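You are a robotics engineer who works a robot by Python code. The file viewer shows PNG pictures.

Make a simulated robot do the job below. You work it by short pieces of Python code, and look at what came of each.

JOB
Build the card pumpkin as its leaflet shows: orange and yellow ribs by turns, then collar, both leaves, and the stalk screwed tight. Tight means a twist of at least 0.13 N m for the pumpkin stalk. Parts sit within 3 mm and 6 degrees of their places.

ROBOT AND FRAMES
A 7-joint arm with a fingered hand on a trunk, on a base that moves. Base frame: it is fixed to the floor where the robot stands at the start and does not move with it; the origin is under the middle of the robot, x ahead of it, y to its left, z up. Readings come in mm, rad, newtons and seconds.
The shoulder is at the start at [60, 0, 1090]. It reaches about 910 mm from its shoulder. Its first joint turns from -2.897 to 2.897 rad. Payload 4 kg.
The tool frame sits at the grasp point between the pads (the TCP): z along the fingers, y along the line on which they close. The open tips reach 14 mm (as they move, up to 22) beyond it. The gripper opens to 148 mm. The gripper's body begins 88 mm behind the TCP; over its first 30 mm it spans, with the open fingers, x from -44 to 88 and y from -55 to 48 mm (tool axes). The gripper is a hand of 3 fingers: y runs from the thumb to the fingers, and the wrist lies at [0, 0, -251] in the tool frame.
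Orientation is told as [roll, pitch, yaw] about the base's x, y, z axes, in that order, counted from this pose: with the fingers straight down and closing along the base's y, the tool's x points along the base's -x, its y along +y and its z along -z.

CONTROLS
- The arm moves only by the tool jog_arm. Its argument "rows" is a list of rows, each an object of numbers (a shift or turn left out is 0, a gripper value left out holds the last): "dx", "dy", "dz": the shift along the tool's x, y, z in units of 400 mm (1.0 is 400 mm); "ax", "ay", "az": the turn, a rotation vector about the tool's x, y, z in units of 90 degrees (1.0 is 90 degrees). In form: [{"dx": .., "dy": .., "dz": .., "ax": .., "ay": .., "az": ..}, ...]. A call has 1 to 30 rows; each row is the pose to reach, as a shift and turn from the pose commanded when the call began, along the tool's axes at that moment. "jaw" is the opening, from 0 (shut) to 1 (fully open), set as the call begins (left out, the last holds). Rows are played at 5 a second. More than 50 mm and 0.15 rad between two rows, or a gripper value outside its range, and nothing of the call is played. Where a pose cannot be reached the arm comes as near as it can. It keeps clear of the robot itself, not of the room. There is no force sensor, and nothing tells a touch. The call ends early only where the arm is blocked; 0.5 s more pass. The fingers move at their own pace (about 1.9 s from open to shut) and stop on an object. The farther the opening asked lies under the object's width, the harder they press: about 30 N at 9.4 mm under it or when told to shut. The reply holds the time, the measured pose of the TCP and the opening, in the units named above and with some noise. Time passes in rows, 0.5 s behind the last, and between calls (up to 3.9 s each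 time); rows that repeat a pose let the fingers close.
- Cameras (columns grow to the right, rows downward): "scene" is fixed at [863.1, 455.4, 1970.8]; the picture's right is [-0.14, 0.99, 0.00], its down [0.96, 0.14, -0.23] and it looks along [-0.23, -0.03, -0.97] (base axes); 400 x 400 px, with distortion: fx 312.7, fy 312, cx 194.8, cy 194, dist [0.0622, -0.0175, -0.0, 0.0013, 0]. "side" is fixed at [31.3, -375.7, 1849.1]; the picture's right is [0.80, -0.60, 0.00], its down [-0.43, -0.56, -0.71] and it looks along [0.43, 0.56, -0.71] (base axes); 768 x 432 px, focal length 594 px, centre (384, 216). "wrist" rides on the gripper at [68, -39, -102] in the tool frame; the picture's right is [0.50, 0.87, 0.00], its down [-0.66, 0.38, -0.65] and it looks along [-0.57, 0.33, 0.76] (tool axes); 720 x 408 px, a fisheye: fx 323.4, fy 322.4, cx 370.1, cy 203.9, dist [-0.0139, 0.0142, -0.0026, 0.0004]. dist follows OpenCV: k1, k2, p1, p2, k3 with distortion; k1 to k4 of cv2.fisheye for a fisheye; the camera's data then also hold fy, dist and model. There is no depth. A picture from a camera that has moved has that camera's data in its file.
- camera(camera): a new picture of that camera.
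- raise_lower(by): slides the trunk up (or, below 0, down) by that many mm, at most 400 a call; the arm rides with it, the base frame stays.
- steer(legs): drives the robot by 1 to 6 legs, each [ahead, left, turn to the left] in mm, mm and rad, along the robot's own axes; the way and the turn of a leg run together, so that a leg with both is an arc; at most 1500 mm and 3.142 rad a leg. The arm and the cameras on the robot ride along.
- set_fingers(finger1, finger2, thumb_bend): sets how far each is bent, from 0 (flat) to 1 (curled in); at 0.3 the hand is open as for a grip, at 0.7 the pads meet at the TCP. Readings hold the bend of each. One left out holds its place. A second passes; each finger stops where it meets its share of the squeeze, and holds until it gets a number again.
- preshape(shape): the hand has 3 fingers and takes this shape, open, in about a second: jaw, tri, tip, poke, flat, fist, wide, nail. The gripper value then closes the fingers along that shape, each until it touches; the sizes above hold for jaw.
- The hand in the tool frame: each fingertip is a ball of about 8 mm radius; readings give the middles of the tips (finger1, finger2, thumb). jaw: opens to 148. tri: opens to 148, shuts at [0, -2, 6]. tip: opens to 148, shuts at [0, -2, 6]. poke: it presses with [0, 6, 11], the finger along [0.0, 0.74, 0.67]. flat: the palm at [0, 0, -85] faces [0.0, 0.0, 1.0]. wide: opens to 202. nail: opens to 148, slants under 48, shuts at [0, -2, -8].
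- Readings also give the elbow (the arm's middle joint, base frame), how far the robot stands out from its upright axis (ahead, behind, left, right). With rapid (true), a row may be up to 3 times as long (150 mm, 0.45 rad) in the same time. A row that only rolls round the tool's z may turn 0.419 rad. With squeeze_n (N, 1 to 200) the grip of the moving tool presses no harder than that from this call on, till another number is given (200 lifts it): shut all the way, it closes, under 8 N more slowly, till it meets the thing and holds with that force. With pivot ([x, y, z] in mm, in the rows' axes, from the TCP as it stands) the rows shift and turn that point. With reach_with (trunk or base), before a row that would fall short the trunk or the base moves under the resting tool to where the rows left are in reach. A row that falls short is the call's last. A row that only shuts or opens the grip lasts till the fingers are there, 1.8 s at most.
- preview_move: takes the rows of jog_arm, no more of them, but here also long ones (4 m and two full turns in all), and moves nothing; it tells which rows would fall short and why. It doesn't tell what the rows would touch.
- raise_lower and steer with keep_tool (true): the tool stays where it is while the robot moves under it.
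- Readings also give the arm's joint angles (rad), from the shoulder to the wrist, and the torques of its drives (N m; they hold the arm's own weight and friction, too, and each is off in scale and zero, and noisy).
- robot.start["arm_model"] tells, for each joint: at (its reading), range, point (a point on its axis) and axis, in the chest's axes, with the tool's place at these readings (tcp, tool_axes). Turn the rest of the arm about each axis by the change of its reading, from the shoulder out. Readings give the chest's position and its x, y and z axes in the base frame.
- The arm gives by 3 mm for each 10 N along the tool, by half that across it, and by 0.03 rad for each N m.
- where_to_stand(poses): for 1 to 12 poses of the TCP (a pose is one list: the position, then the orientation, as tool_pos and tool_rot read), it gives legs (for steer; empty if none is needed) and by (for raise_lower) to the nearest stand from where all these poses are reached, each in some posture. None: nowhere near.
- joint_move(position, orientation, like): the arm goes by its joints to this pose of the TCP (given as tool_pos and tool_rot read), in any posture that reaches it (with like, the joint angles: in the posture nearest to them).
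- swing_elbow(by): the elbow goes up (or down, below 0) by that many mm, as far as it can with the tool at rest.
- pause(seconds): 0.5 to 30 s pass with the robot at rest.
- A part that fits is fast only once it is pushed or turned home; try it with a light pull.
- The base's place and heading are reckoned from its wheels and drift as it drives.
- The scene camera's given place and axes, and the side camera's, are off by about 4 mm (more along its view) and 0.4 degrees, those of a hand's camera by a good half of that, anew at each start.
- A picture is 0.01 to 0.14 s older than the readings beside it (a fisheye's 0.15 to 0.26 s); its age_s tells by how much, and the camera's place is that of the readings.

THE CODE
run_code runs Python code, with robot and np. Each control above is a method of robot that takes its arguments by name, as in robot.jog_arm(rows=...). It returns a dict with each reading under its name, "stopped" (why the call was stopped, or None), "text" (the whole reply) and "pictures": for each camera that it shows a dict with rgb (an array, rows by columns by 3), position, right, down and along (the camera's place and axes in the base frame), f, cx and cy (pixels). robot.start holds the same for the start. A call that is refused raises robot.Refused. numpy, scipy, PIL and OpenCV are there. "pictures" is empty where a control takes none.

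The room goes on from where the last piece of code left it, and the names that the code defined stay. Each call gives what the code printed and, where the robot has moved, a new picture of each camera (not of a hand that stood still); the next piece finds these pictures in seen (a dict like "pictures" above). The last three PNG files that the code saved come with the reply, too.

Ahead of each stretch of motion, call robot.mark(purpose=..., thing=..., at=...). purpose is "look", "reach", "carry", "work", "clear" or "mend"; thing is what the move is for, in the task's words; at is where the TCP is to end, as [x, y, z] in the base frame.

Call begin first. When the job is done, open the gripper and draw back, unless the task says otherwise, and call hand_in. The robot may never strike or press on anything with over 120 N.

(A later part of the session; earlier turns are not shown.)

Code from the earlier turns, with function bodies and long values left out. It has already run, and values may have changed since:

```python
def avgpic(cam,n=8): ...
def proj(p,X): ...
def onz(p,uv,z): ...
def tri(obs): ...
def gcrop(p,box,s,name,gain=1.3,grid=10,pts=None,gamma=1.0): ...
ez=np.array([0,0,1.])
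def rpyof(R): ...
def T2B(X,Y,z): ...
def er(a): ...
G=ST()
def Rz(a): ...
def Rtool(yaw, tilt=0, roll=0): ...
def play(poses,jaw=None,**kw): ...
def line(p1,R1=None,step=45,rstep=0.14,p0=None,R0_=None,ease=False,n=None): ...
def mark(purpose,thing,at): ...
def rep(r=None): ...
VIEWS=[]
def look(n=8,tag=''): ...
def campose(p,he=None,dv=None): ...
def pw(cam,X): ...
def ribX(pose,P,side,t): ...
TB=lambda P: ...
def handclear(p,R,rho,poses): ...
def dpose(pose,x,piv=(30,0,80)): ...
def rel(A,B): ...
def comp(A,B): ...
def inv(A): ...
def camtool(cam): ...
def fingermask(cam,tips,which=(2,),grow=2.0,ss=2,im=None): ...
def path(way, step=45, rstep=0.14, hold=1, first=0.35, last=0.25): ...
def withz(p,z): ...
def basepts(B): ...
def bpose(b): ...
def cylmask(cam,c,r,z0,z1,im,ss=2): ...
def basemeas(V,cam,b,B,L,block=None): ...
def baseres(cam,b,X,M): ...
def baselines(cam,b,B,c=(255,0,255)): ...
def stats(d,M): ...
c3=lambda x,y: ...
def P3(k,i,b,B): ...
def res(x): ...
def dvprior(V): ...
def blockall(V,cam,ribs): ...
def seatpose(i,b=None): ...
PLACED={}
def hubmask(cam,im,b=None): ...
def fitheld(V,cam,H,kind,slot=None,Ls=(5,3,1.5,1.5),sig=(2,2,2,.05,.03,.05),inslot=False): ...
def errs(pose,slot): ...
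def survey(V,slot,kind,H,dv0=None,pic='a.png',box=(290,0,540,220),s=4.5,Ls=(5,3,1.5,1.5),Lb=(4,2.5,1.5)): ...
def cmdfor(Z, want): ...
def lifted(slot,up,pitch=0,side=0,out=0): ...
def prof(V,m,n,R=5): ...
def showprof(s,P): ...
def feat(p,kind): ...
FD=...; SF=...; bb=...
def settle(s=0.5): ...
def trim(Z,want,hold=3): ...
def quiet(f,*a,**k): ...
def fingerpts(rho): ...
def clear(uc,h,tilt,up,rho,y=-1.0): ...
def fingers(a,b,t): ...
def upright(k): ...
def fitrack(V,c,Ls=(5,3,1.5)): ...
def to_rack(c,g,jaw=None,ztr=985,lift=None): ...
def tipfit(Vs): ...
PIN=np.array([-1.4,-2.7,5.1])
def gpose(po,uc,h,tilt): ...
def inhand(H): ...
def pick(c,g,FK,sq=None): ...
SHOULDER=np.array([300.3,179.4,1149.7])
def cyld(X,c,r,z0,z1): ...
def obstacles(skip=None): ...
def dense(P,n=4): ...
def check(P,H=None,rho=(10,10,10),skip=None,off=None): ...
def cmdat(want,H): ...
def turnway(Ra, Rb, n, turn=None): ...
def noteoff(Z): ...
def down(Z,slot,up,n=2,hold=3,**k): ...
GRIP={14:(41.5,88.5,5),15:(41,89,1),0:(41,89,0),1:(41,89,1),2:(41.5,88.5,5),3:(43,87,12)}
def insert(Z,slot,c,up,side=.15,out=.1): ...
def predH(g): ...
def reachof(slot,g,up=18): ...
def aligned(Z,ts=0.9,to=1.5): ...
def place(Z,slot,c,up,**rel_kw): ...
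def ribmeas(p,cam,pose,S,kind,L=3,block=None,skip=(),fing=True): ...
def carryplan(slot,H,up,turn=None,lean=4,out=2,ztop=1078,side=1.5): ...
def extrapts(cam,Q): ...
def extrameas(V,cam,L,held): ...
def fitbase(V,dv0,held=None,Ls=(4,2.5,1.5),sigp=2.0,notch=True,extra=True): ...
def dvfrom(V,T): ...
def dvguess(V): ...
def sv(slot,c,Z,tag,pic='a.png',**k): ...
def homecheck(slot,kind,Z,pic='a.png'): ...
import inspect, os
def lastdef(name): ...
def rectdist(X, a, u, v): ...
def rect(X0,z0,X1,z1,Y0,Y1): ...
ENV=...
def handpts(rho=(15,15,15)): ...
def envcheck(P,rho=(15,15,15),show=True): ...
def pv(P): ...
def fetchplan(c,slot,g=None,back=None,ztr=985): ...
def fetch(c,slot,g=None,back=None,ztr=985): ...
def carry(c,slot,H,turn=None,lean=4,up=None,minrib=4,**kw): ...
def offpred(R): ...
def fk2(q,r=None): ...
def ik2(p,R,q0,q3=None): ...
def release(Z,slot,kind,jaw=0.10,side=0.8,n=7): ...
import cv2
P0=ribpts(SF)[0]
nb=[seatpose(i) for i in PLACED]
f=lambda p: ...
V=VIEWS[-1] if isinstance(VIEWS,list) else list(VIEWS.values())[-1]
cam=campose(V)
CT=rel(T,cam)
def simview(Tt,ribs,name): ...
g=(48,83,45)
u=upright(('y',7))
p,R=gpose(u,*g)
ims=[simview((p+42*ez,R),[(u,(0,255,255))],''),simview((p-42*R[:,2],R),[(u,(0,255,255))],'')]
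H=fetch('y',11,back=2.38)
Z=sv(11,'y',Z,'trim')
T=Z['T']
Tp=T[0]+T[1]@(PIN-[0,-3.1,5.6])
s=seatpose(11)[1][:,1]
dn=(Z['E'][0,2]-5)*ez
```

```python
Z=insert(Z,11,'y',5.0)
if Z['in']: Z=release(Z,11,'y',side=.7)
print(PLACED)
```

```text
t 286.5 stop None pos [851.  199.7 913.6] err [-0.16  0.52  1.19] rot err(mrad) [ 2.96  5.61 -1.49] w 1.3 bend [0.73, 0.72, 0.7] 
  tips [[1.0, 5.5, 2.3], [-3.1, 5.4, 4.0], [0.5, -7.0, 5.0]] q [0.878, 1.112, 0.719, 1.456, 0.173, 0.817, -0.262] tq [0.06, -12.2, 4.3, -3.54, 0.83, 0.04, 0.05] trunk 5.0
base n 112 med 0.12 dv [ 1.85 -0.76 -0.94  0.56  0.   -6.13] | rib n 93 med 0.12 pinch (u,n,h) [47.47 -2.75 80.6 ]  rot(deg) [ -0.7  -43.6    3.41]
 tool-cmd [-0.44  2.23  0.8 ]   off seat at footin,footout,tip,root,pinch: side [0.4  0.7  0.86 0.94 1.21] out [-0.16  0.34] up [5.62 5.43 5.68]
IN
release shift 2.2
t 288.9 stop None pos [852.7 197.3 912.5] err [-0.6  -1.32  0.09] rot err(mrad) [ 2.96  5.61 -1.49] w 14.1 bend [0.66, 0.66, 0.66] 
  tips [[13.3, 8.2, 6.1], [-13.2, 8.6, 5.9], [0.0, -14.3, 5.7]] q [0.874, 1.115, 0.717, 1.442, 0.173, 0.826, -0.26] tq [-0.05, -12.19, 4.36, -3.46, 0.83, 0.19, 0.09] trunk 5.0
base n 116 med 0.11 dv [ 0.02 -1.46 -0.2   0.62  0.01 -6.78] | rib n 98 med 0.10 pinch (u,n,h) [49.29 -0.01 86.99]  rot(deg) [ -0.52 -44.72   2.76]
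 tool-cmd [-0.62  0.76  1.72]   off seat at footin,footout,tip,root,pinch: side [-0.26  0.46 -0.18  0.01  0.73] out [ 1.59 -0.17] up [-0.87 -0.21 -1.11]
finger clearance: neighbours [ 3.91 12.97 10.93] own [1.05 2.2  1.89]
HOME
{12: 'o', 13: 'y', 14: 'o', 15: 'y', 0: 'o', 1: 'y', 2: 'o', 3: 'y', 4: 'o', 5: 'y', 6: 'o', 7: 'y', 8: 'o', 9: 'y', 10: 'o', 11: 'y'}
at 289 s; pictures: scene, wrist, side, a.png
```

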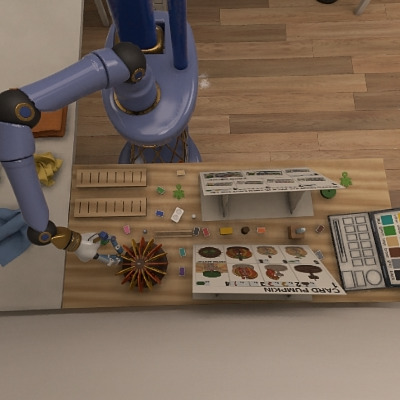

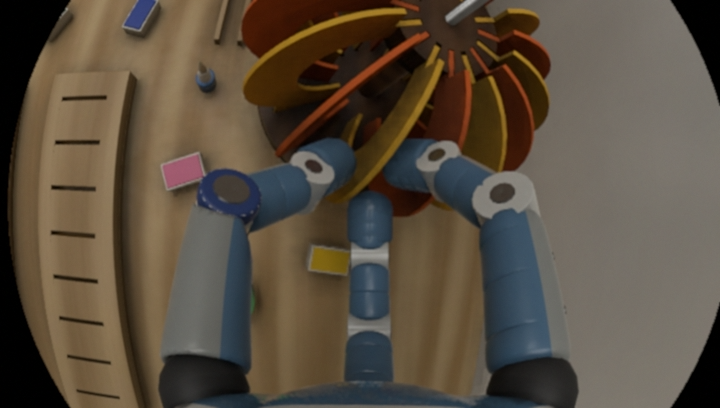

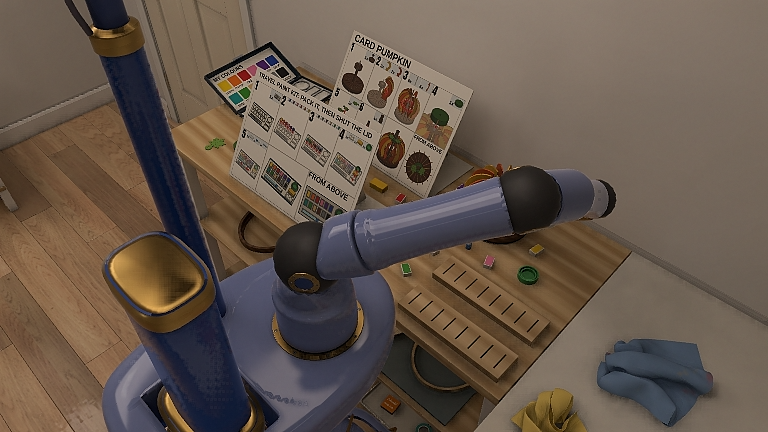

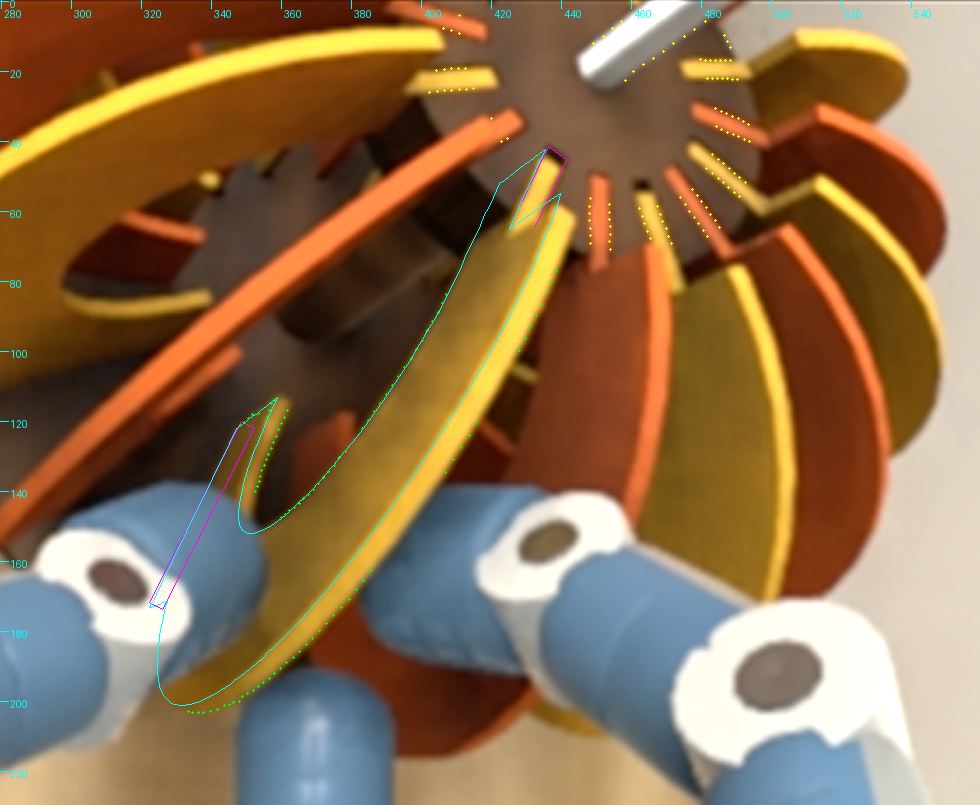

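```python
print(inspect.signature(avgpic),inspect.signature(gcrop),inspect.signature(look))
S3=avgpic('scene',24); D3=avgpic('side',24)
gcrop(S3,(290,155,390,235),10,'a.png',gain=1.6)
gcrop(S3,(160,160,280,250),8,'b.png',gain=1.6)
gcrop(D3,(330,25,480,205),6,'c.png',gain=1.5)
```

```text
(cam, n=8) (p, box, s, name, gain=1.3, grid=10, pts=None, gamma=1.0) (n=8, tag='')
at 289 s; pictures: a.png, b.png, c.png
```

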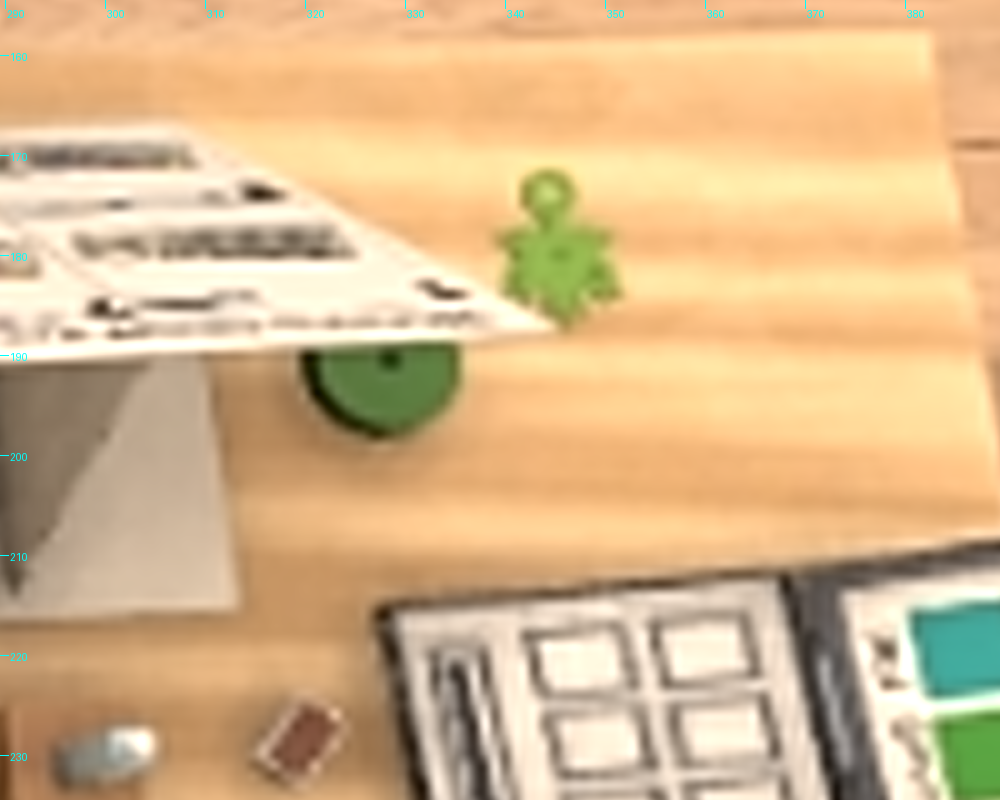

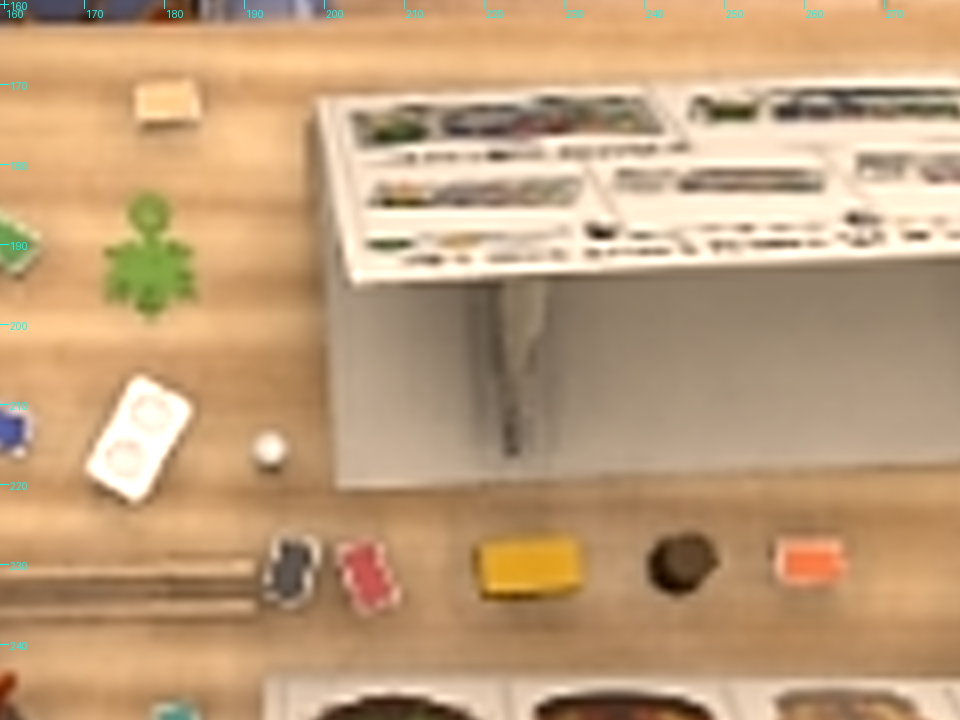

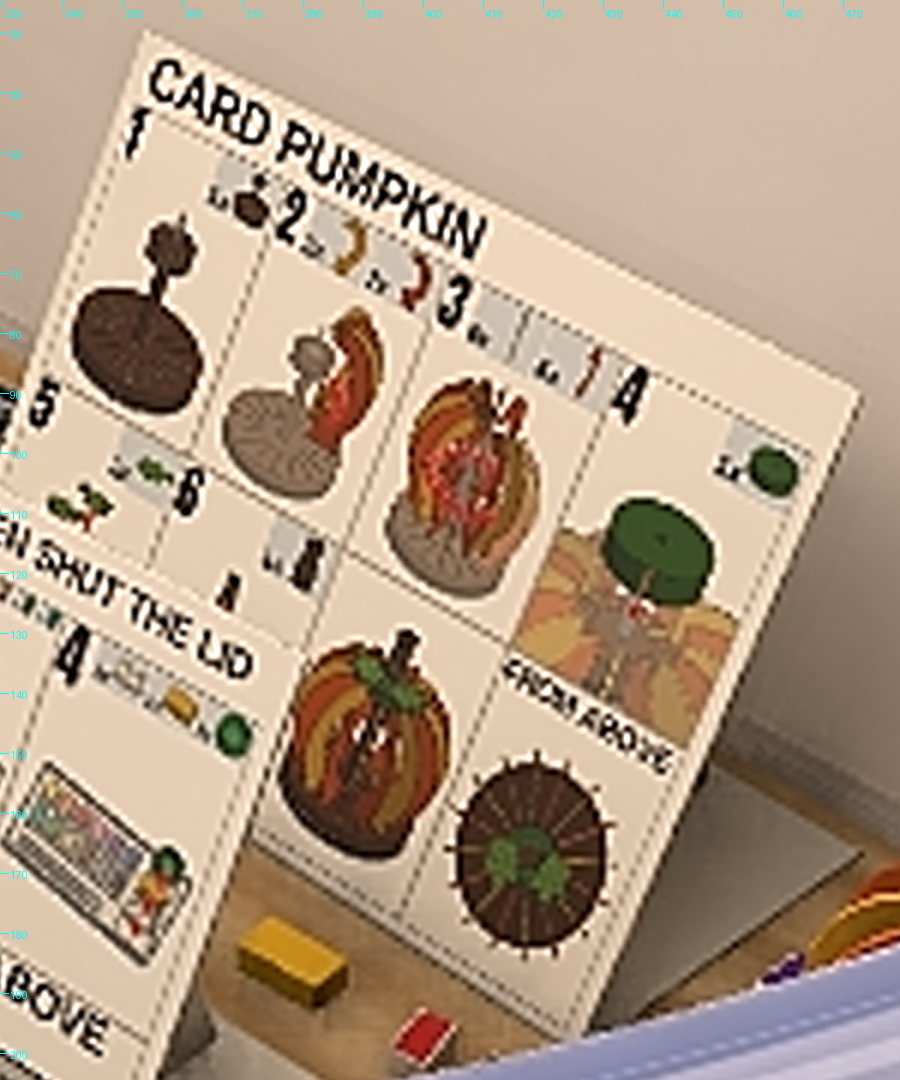

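```python
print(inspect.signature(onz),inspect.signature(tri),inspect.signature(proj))
for nm,px,z in (('collar top c',(328.3,190.3),818),('collar right edge top',(335.3,190.5),818),('collar left edge top',(321,190.5),818),('collar bottom edge left',(319.7,191),805),('collar far top',(328.3,197.3),818),('leaflet bl',(307.5,166.8),806),('foot l',(310.2,190),807),('foot l far',(313.2,215),807),('foot r far',(201.3,220.5),807),('leaflet br',(199.3,171.5),806),('leaf2 ring',(344.3,173.8),807),('leaf2 tip',(346,187.2),807),('leaf1 ring',(178.2,186.1),807),('leaf1 tip',(178.4,199.2),807),('stalk base',(244,230),805),('stalk top',(246.3,229.3),845),('tin corner',(327,215),825)):
    print(nm,TB(onz(S3,px,z)).round(1))
gcrop(D3,(190,55,280,200),7,'a.png',gain=1.5)
gcrop(D3,(360,225,420,285),14,'b.png',gain=1.5)
```

```text
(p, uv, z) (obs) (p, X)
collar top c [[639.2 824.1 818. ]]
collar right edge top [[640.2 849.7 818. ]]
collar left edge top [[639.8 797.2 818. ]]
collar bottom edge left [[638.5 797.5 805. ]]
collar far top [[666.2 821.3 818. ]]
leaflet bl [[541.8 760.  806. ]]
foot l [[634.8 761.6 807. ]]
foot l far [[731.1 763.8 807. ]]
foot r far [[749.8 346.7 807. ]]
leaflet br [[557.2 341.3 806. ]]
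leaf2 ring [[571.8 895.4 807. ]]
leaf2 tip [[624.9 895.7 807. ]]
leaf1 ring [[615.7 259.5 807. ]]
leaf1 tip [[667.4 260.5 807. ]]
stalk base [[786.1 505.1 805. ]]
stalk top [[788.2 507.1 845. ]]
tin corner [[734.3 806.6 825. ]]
at 289 s; pictures: a.png, b.png
```

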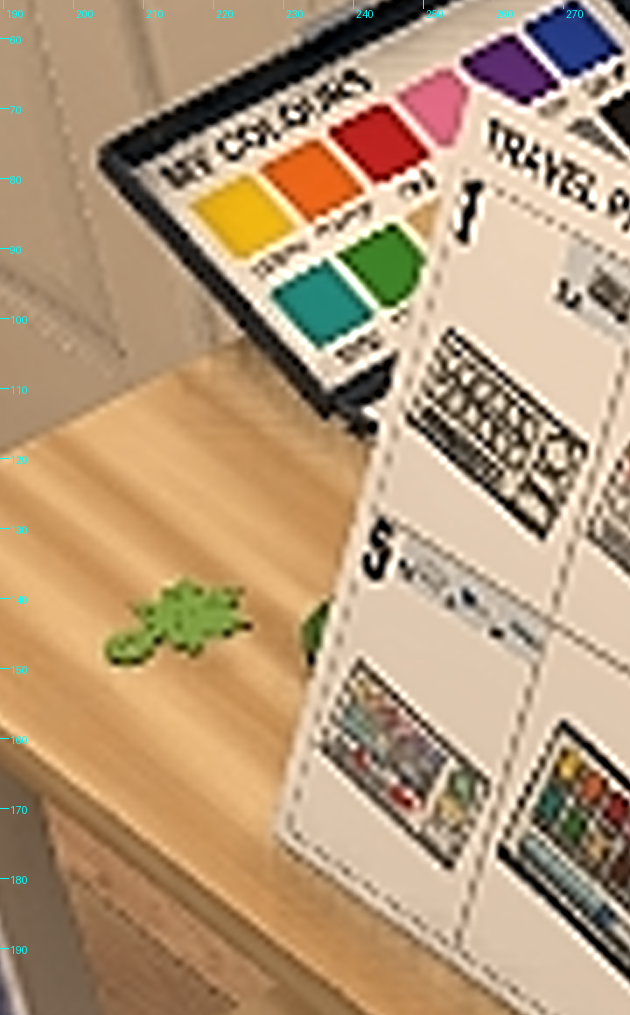

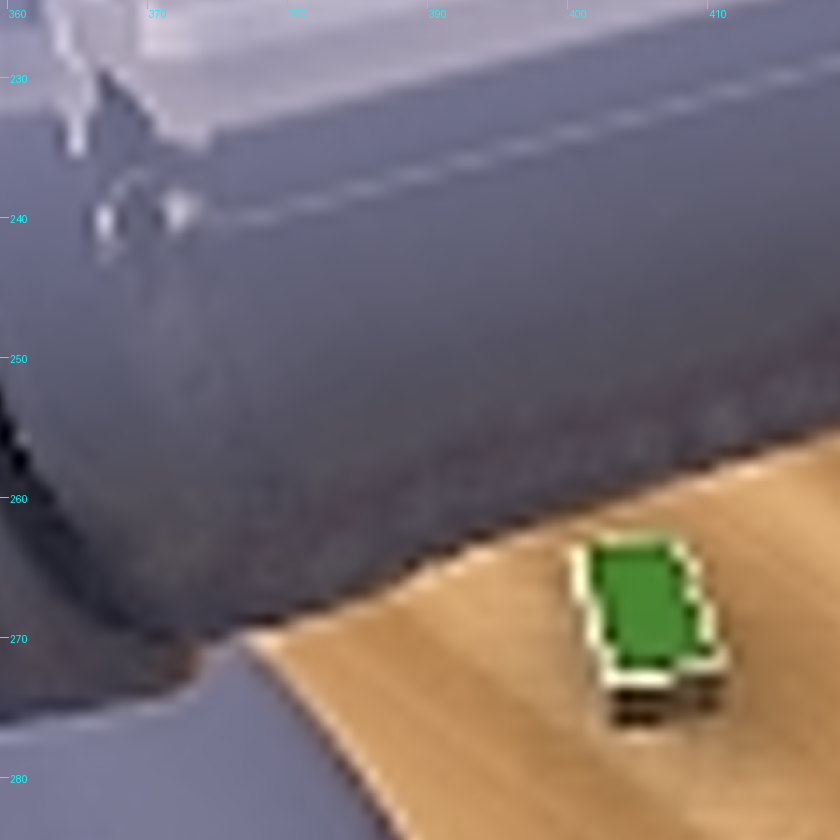

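```python
ENV['paint leaflet']=rect(546,805,707,1073,341,762)
a=bb[3]+11*np.pi/8; psi=np.radians(-51); Rv=Rtool(psi,0)
off=Z['T'][0]-Z['cmd'][0]
for el in (45,60,90):
    d=np.cos(np.radians(el))*er(a)+np.sin(np.radians(el))*ez
    P=line(G.p+45*d,n=6); print(el,end=' '); check(P,None,(15,15,15),off=off); print('   other ribs',end=' '); check(P,None,(15,15,15),skip=11,off=off)
d=np.cos(np.radians(55))*er(a)+np.sin(np.radians(55))*ez
Rs=turnway(G.R,Rv,2)
way=[(G.p+55*d,G.R,20),(T2B(800,120,1090),Rs[0],60),(T2B(690,330,1135),Rv)]
P=path(way,hold=0,first=.1,last=.35); check(P,None,(15,15,15),off=off); envcheck(P); print(pv(P))
print(robot.where_to_stand(poses=[[*T2B(639,824,820),*rpyof(Rv)],[*T2B(595,895,815),*rpyof(Rv)],[*T2B(902,146,990),*rpyof(Rv)]]))
print(TB(SHOULDER))
```

```text
45 rows 6 reach 542 {('hand', 'placed'): (1.0, 915), ('hand', 'hub'): (35.5, 915)}
   other ribs rows 6 reach 542 {('hand', 'placed'): (5.5, 915), ('hand', 'hub'): (35.5, 915)}
60 rows 6 reach 542 {('hand', 'placed'): (1.0, 916), ('hand', 'hub'): (35.1, 916)}
   other ribs rows 6 reach 542 {('hand', 'placed'): (5.3, 916), ('hand', 'hub'): (35.1, 916)}
90 rows 6 reach 542 {('hand', 'placed'): (1.0, 916), ('hand', 'hub'): (34.2, 924)}
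   other ribs rows 6 reach 542 {('hand', 'placed'): (4.9, 916), ('hand', 'hub'): (34.2, 924)}
rows 14 reach 542 {('hand', 'placed'): (1.0, 915), ('hand', 'hub'): (34.8, 915)}
room {'pumpkin leaflet': 226, 'paint leaflet': 47, 'wall': 158}
every row is in reach
fingertips at the last pose, as now bent (base frame): [[631.0, 445.0, 1129.0], [647.0, 424.0, 1129.0], [621.0, 420.0, 1129.0]]
{'stopped': None, 'text': 'legs: None\nby: None', 'legs': None, 'by': None, 'pictures': {}}
[[ 323.75  132.48 1149.7 ]]
at 289 s; pictures: scene, wrist, side
```

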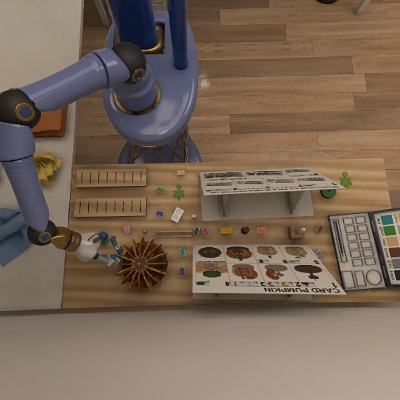

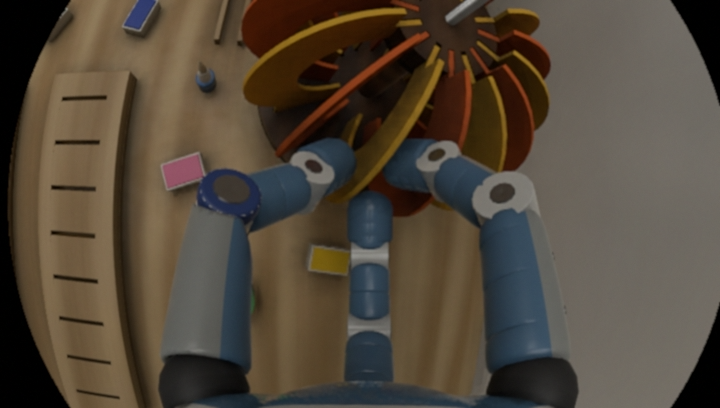

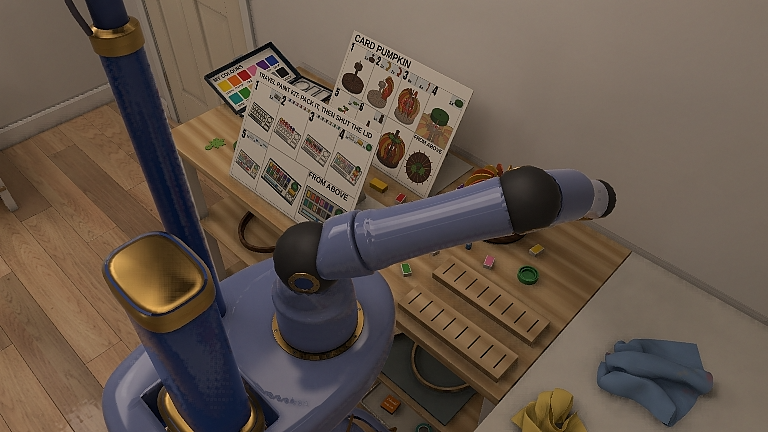

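```python
for px in ((382.5,157.7),(300,159.7),(200,162.3),(120,163.6),(76,164.3)): print(px,TB(onz(S3,px,805)).round(1))
gcrop(S3,(90,60,300,190),4.5,'a.png',gain=1.5)
gcrop(D3,(120,150,460,432),3,'b.png',gain=1.8)
for px in ((120,160),(200,160),(198,150),(196,147)): print(px,[TB(onz(S3,px,z)).round(0).tolist() for z in (100,300)])
```

```text
(382.5, 157.7) [[ 508.  1046.7  805. ]]
(300, 159.7) [[512.1 734.  805. ]]
(200, 162.3) [[519.1 344.4 805. ]]
(120, 163.6) [[522.6  31.7 805. ]]
(76, 164.3) [[ 524.9 -137.9  805. ]]
(120, 160) [[[258.0, -144.0, 100.0]], [[329.0, -95.0, 300.0]]]
(200, 160) [[[261.0, 359.0, 100.0]], [[331.0, 355.0, 300.0]]]
(198, 150) [[[193.0, 347.0, 100.0]], [[271.0, 344.0, 300.0]]]
(196, 147) [[[173.0, 334.0, 100.0]], [[253.0, 333.0, 300.0]]]
at 289 s; pictures: a.png, b.png
```

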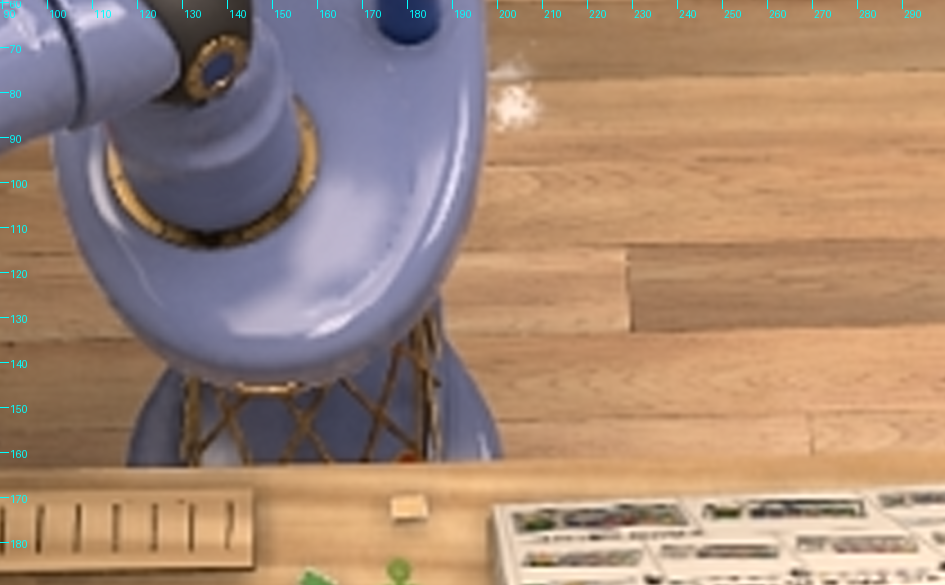

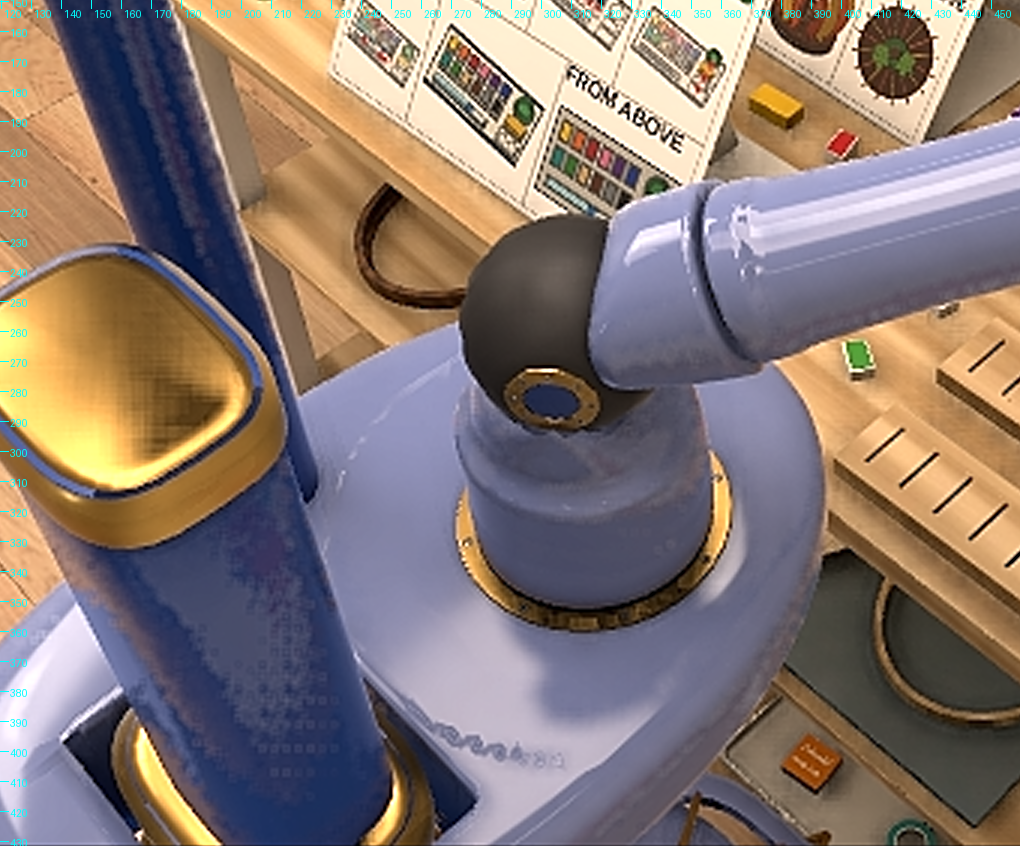

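```python
src='''
def drive(leg):
    c0=np.array(G.last['robot x, y, heading']); r=robot.steer(legs=[leg]); G.last=r; c1=np.array(r['robot x, y, heading'])
    global SHOULDER
    Q=Rz(c1[2]-c0[2]); f=lambda p:np.r_[c1[:2],0]+Q@(p-np.r_[c0[:2],0])
    G.p=f(G.p); G.R=Q@G.R; SHOULDER=f(SHOULDER); print(r['stopped'],c0,'->',c1); rep(); return r
def armcheck(q=None,show=True):
    q=G.last['joint angles'] if q is None else q; p,R,J=fk2(q); w={}
    X=np.vstack([np.linspace(J[1],J[3],12),np.linspace(J[3],J[5],14)]); rad=np.r_[[58.]*12,np.linspace(55,42,14)]
    for k,r in ENV.items(): w[k]=round(float((rectdist(X,*r)-rad).min()))
    if show: print('arm room',w,'elbow',TB(J[3]).round()[0])
    return min(w.values())
'''
open('lib32.py','w').write(src); exec(src)
COL=T2B(639,824,812)
mark('reach','collar',COL)
play(P); rep(); armcheck()
assert np.linalg.norm(np.array(G.last['tool_pos'])-G.p)<8
r=drive([-4,225,0]); armcheck(); print(r['text'])
```

```text
t 292.2 stop None pos [ 631.8  429.7 1133.1] err [-1.1   0.23 -1.9 ] rot err(mrad) [-0.92 -2.04  0.12] w 14.1 bend [0.66, 0.66, 0.66] 
  tips [[13.4, 6.2, 6.2], [-13.2, 8.6, 5.9], [0.0, -14.3, 5.7]] q [0.278, 0.304, 0.937, 1.759, -0.262, 1.21, 0.199] tq [0.0, -6.34, 1.68, -5.52, 0.18, -0.1, -0.01] trunk 5.0
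arm room {'pumpkin leaflet': 390, 'paint leaflet': 269, 'wall': 328} elbow [ 449.  127. 1464.]
None [237.2  171.     0.15] -> [198.4  386.1    0.15]
t 294.5 stop None pos [ 593.1  648.6 1133.6] err [ 0.56  1.66 -1.4 ] rot err(mrad) [-0.14 -1.41  1.12] w 14.1 bend [0.66, 0.66, 0.66] 
  tips [[13.4, 6.2, 6.2], [-13.2, 8.6, 5.9], [0.0, -14.3, 5.7]] q [0.279, 0.304, 0.937, 1.758, -0.26, 1.211, 0.197] tq [-0.26, -6.33, 1.63, -5.75, 0.04, 0.03, 0.07] trunk 5.0
arm room {'pumpkin leaflet': 394, 'paint leaflet': 269, 'wall': 335} elbow [ 443.  349. 1464.]
time_s: 294.5
tool_pos: [593.1, 648.6, 1133.6]
tool_rot: [0.001, -0.001, -0.883]
width: 14.1
shape: jaw
bend: [0.66, 0.66, 0.66]
fingertips: [[13.4, 6.2, 6.2], [-13.2, 8.6, 5.9], [0.0, -14.3, 5.7]]
joint angles: [0.279, 0.304, 0.937, 1.758, -0.26, 1.211, 0.197]
joint torques: [-0.26, -6.33, 1.63, -5.75, 0.04, 0.03, 0.07]
elbow: [384.8, 409.5, 1466.9]
trunk travel left (down, up): [-585.0, 5.0]
robot x, y, heading: [198.4, 386.1, 0.154]
stands out: [481.0, 337.0, 336.0, 318.0]
chest position: [202.2, 387.4, 1148.9]
chest axes: [[0.988, 0.1548, -0.0002], [-0.1548, 0.988, -0.0003], [0.0001, 0.0003, 1.0]]
at 294 s; pictures: scene, wrist, side
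```

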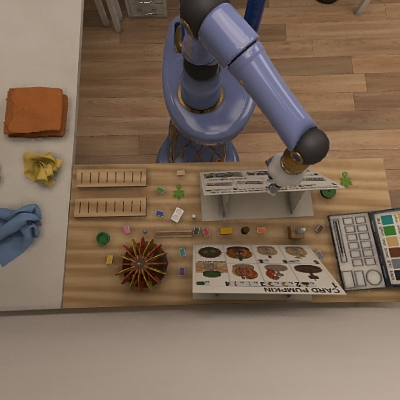

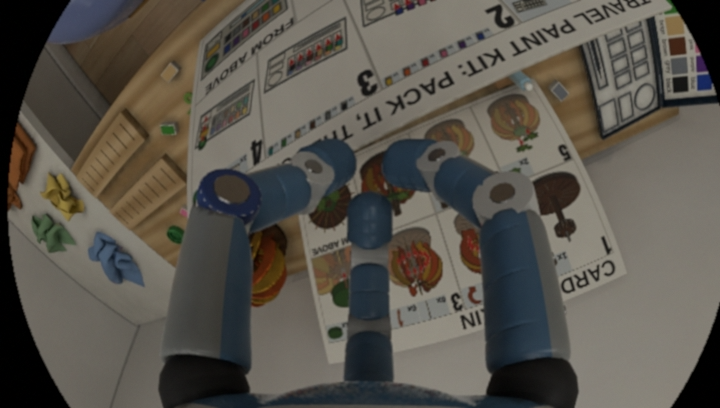

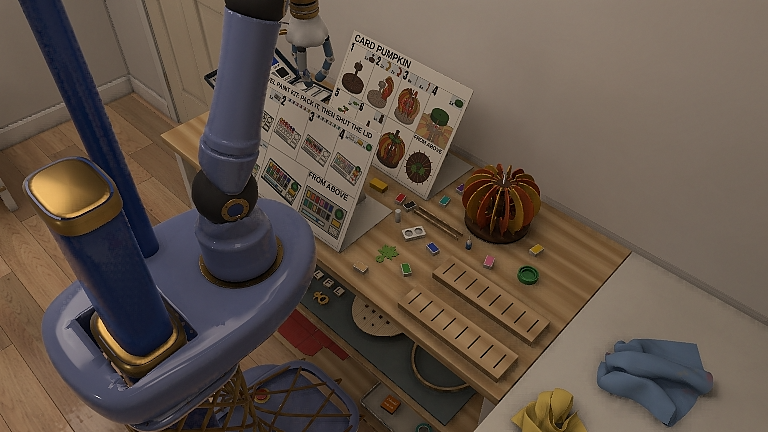

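```python
S4=avgpic('scene',16); D4=avgpic('side',16); W4=look(16,'after drive 2')
cam=campose(W4)
pts={'green pan':(160,190.5,815),'wood block':(180.5,172.3,813),'brown pan':(319.5,228.3,815),'tin corner':(327,215,825),'green cup':(103,238.5,820)}
L=[]
for k,(u,v,z) in pts.items():
    X=onz(S4,(u,v),z).reshape(3); px=pw(cam,X[None])[0]; L.append(px); print(k,TB(X).round(),px.round(1))
im=np.clip(W4['rgb']*1.8,0,255).astype(np.uint8); im=cv2.resize(im,None,fx=2,fy=2,interpolation=cv2.INTER_CUBIC)
for p in L: cv2.drawMarker(im,(int(2*p[0]+1),int(2*p[1]+1)),(255,0,255),cv2.MARKER_CROSS,10,1)
cv2.imwrite('a.png',im[...,::-1])
im=cv2.resize(np.clip(W4['rgb'][70:370,290:640]*2.,0,255).astype(np.uint8)[::-1,::-1],None,fx=3.2,fy=3.2,interpolation=cv2.INTER_CUBIC); cv2.imwrite('b.png',im[...,::-1])
gcrop(D4,(450,150,550,255),9,'c.png',gain=1.8)
```

```text
green pan [[635. 191. 815.]] [168.3 137.1]
wood block [[562. 268. 813.]] [167.8  78.5]
brown pan [[782. 779. 815.]] [548.4  37. ]
tin corner [[734. 807. 825.]] [559.    1.3]
green cup [[815. -12. 820.]] [177. 242.]
at 294 s; pictures: a.png, b.png, c.png
```

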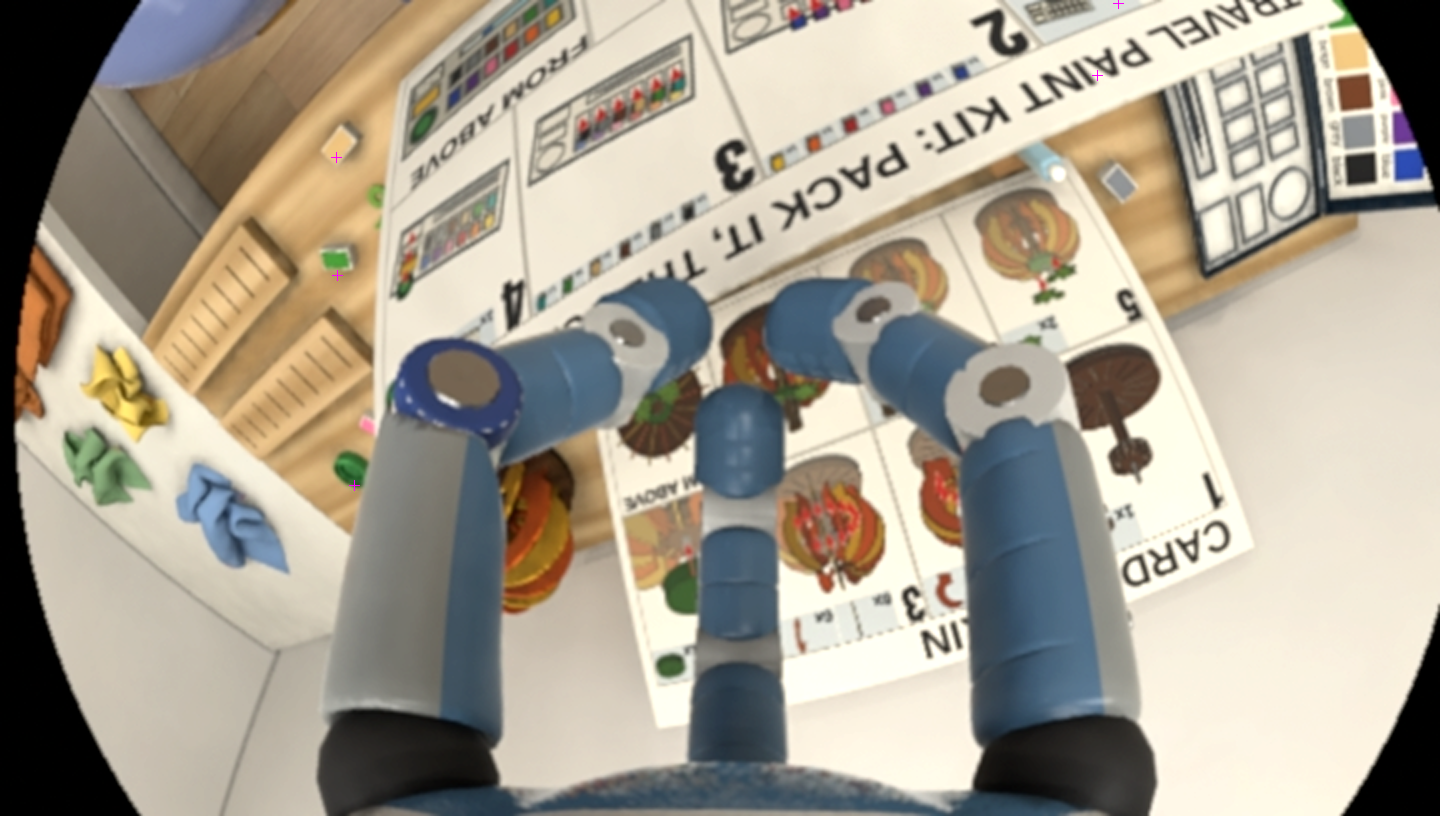

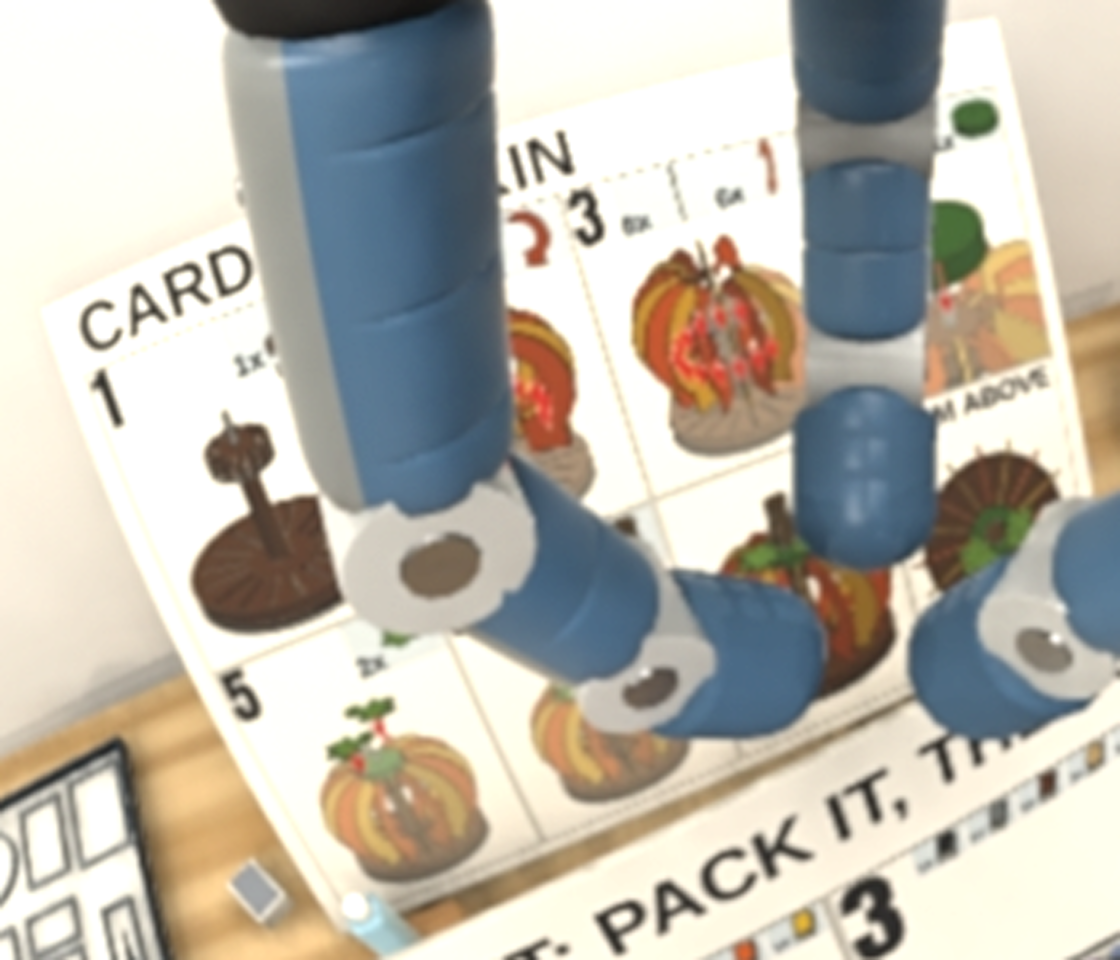

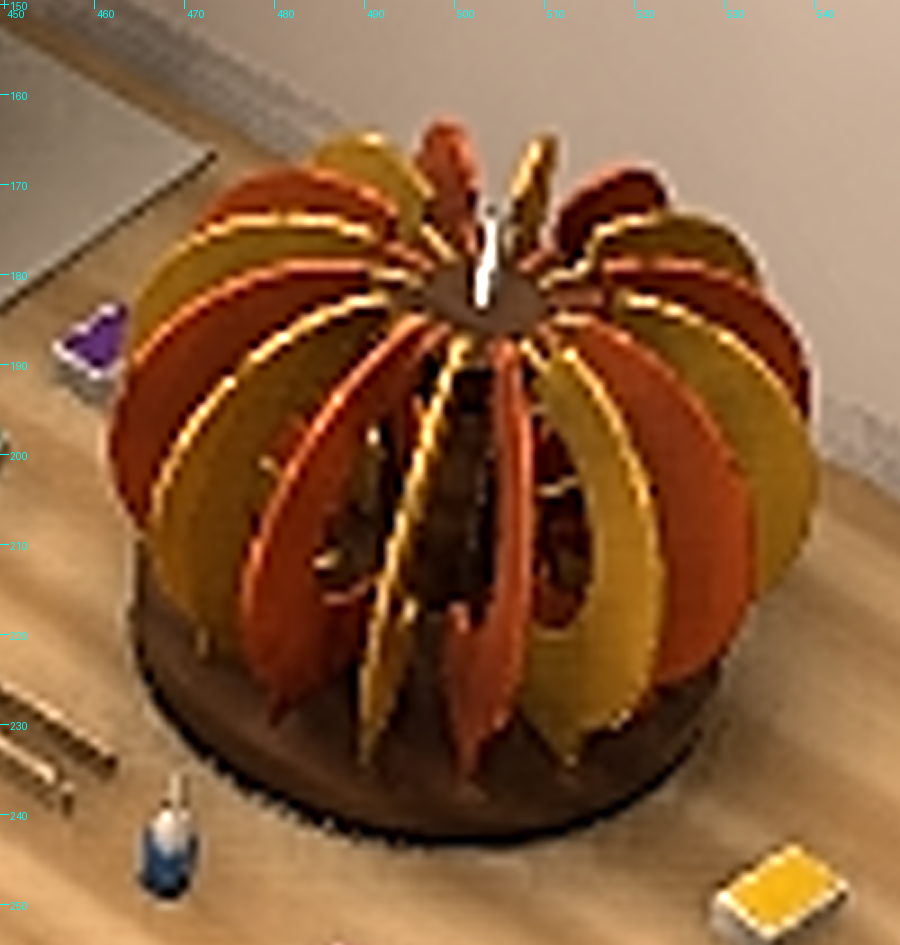

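```python
print(lastdef('pw')[1]); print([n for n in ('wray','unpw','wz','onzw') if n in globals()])
src='''
def wray(cam,uv,p=None):
    uv=np.array(uv,float).reshape(-1,2); t,R=cam; d=np.zeros((len(uv),3))
    # invert pw numerically
    x=(uv-[370.1,203.9])/323.
    def dirs(x):
        th=np.linalg.norm(x,axis=1,keepdims=True)+1e-12; return np.c_[x/th*np.sin(th),np.cos(th)]@R.T
    for i in range(8): x=x+(uv-pw(cam,t+100*dirs(x)))/323.
    return dirs(x)
def wz(cam,uv,z):
    d=wray(cam,uv); return cam[0]+d*((np.array(z)-cam[0][2])/d[:,2])[:,None]
'''
open('lib33.py','w').write(src); exec(src)
gcrop(S4,(150,165,190,200),14,'a.png',gain=1.5); gcrop(W4,(150,55,200,145),9,'b.png',gain=1.9)
for k,s,w,z in (('green pan',(160,190.5),(168,129),815),('wood',(180.5,172.3),(169.5,71),813),('cup',(103,238.5),(175.5,233.5),820)):
    a=TB(onz(S4,s,z))[0]; b=TB(wz(cam,w,z))[0]; print(k,a.round(1),b.round(1),(b-a).round(1))
print('pin by bb in scene',proj(S4,bb[:3]+[0,0,135]),'in side',proj(D4,bb[:3]+[0,0,135]),proj(D4,bb[:3]+[0,0,105.5]))
gcrop(S4,(115,235,175,295),12,'c.png',gain=1.7)
```

```text
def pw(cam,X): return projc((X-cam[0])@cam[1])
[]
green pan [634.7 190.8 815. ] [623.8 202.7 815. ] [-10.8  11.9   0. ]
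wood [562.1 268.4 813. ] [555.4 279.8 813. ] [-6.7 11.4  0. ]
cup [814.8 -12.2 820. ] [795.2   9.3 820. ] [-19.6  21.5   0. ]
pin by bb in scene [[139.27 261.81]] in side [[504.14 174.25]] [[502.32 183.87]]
at 294 s; pictures: a.png, b.png, c.png
```

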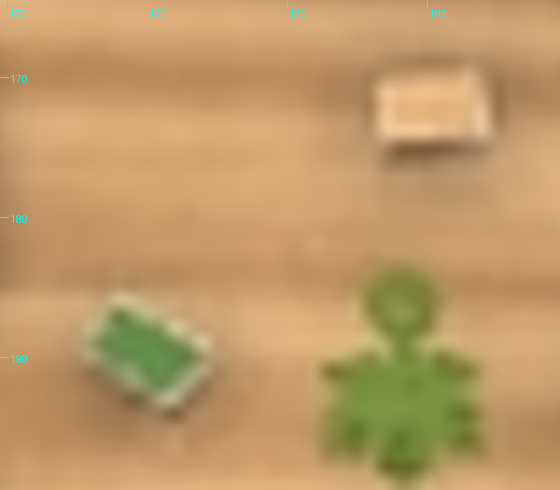

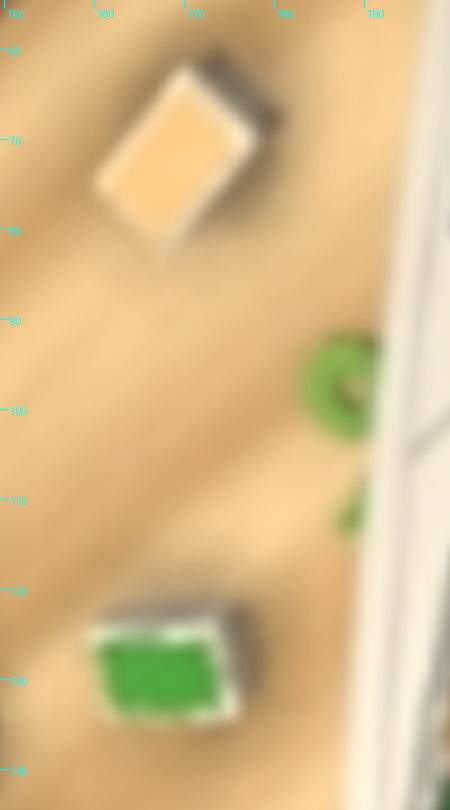

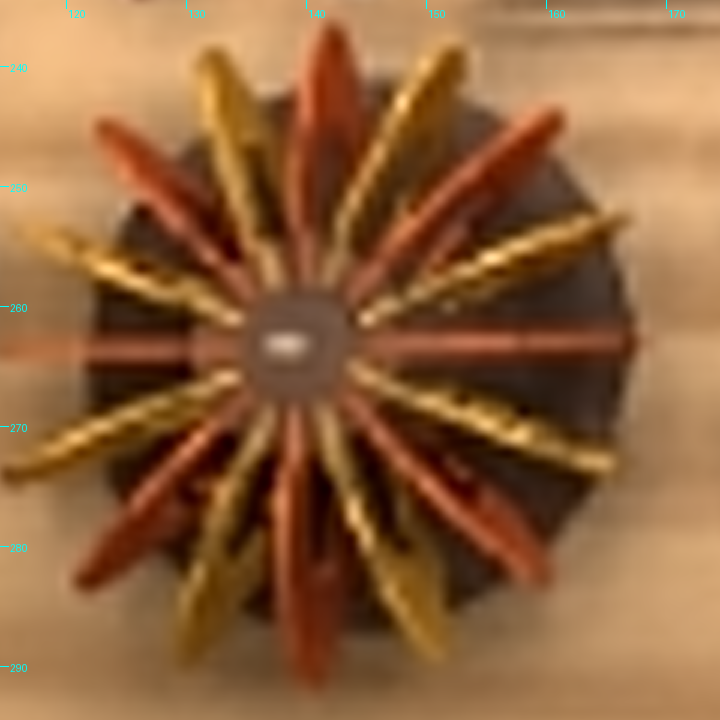

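```python
ENV['paint leaflet']=rect(544,805,707,1073,350,775)
Rv=Rtool(np.radians(-51),0)
way=[(T2B(648,850,1128),Rv,70),(T2B(640,868,990),Rv)]
P=path(way,hold=3,first=.3,last=.25); envcheck(P,(42,42,42)); print(pv(P))
mark('reach','collar',T2B(640,833,812)); play(P,jaw=0.46); rep(); armcheck()
Wc=look(12,'collar high'); gcrop(Wc,(250,0,530,160),4,'a.png',gain=1.8)
```

```text
room {'pumpkin leaflet': 235, 'paint leaflet': 42, 'wall': 310}
every row is in reach
fingertips at the last pose, as now bent (base frame): [[501.0, 970.0, 983.0], [518.0, 950.0, 983.0], [492.0, 946.0, 983.0]]
t 297.7 stop None pos [501.2 954.7 989.8] err [-1.81  0.76 -0.2 ] rot err(mrad) [-1.55 -1.26 -0.88] w 67.9 bend [0.52, 0.52, 0.52] 
  tips [[37.0, 20.3, 6.1], [-37.0, 20.8, 6.2], [-0.2, -42.3, 6.2]] q [-0.688, 1.04, 0.733, 0.998, -0.642, 1.304, 0.787] tq [-0.22, -13.21, 3.24, -4.94, 0.06, -0.03, 0.0] trunk 5.0
arm room {'pumpkin leaflet': 359, 'paint leaflet': 157, 'wall': 379} elbow [ 537.  565. 1298.]
at 298 s; pictures: scene, wrist, side, a.png
```

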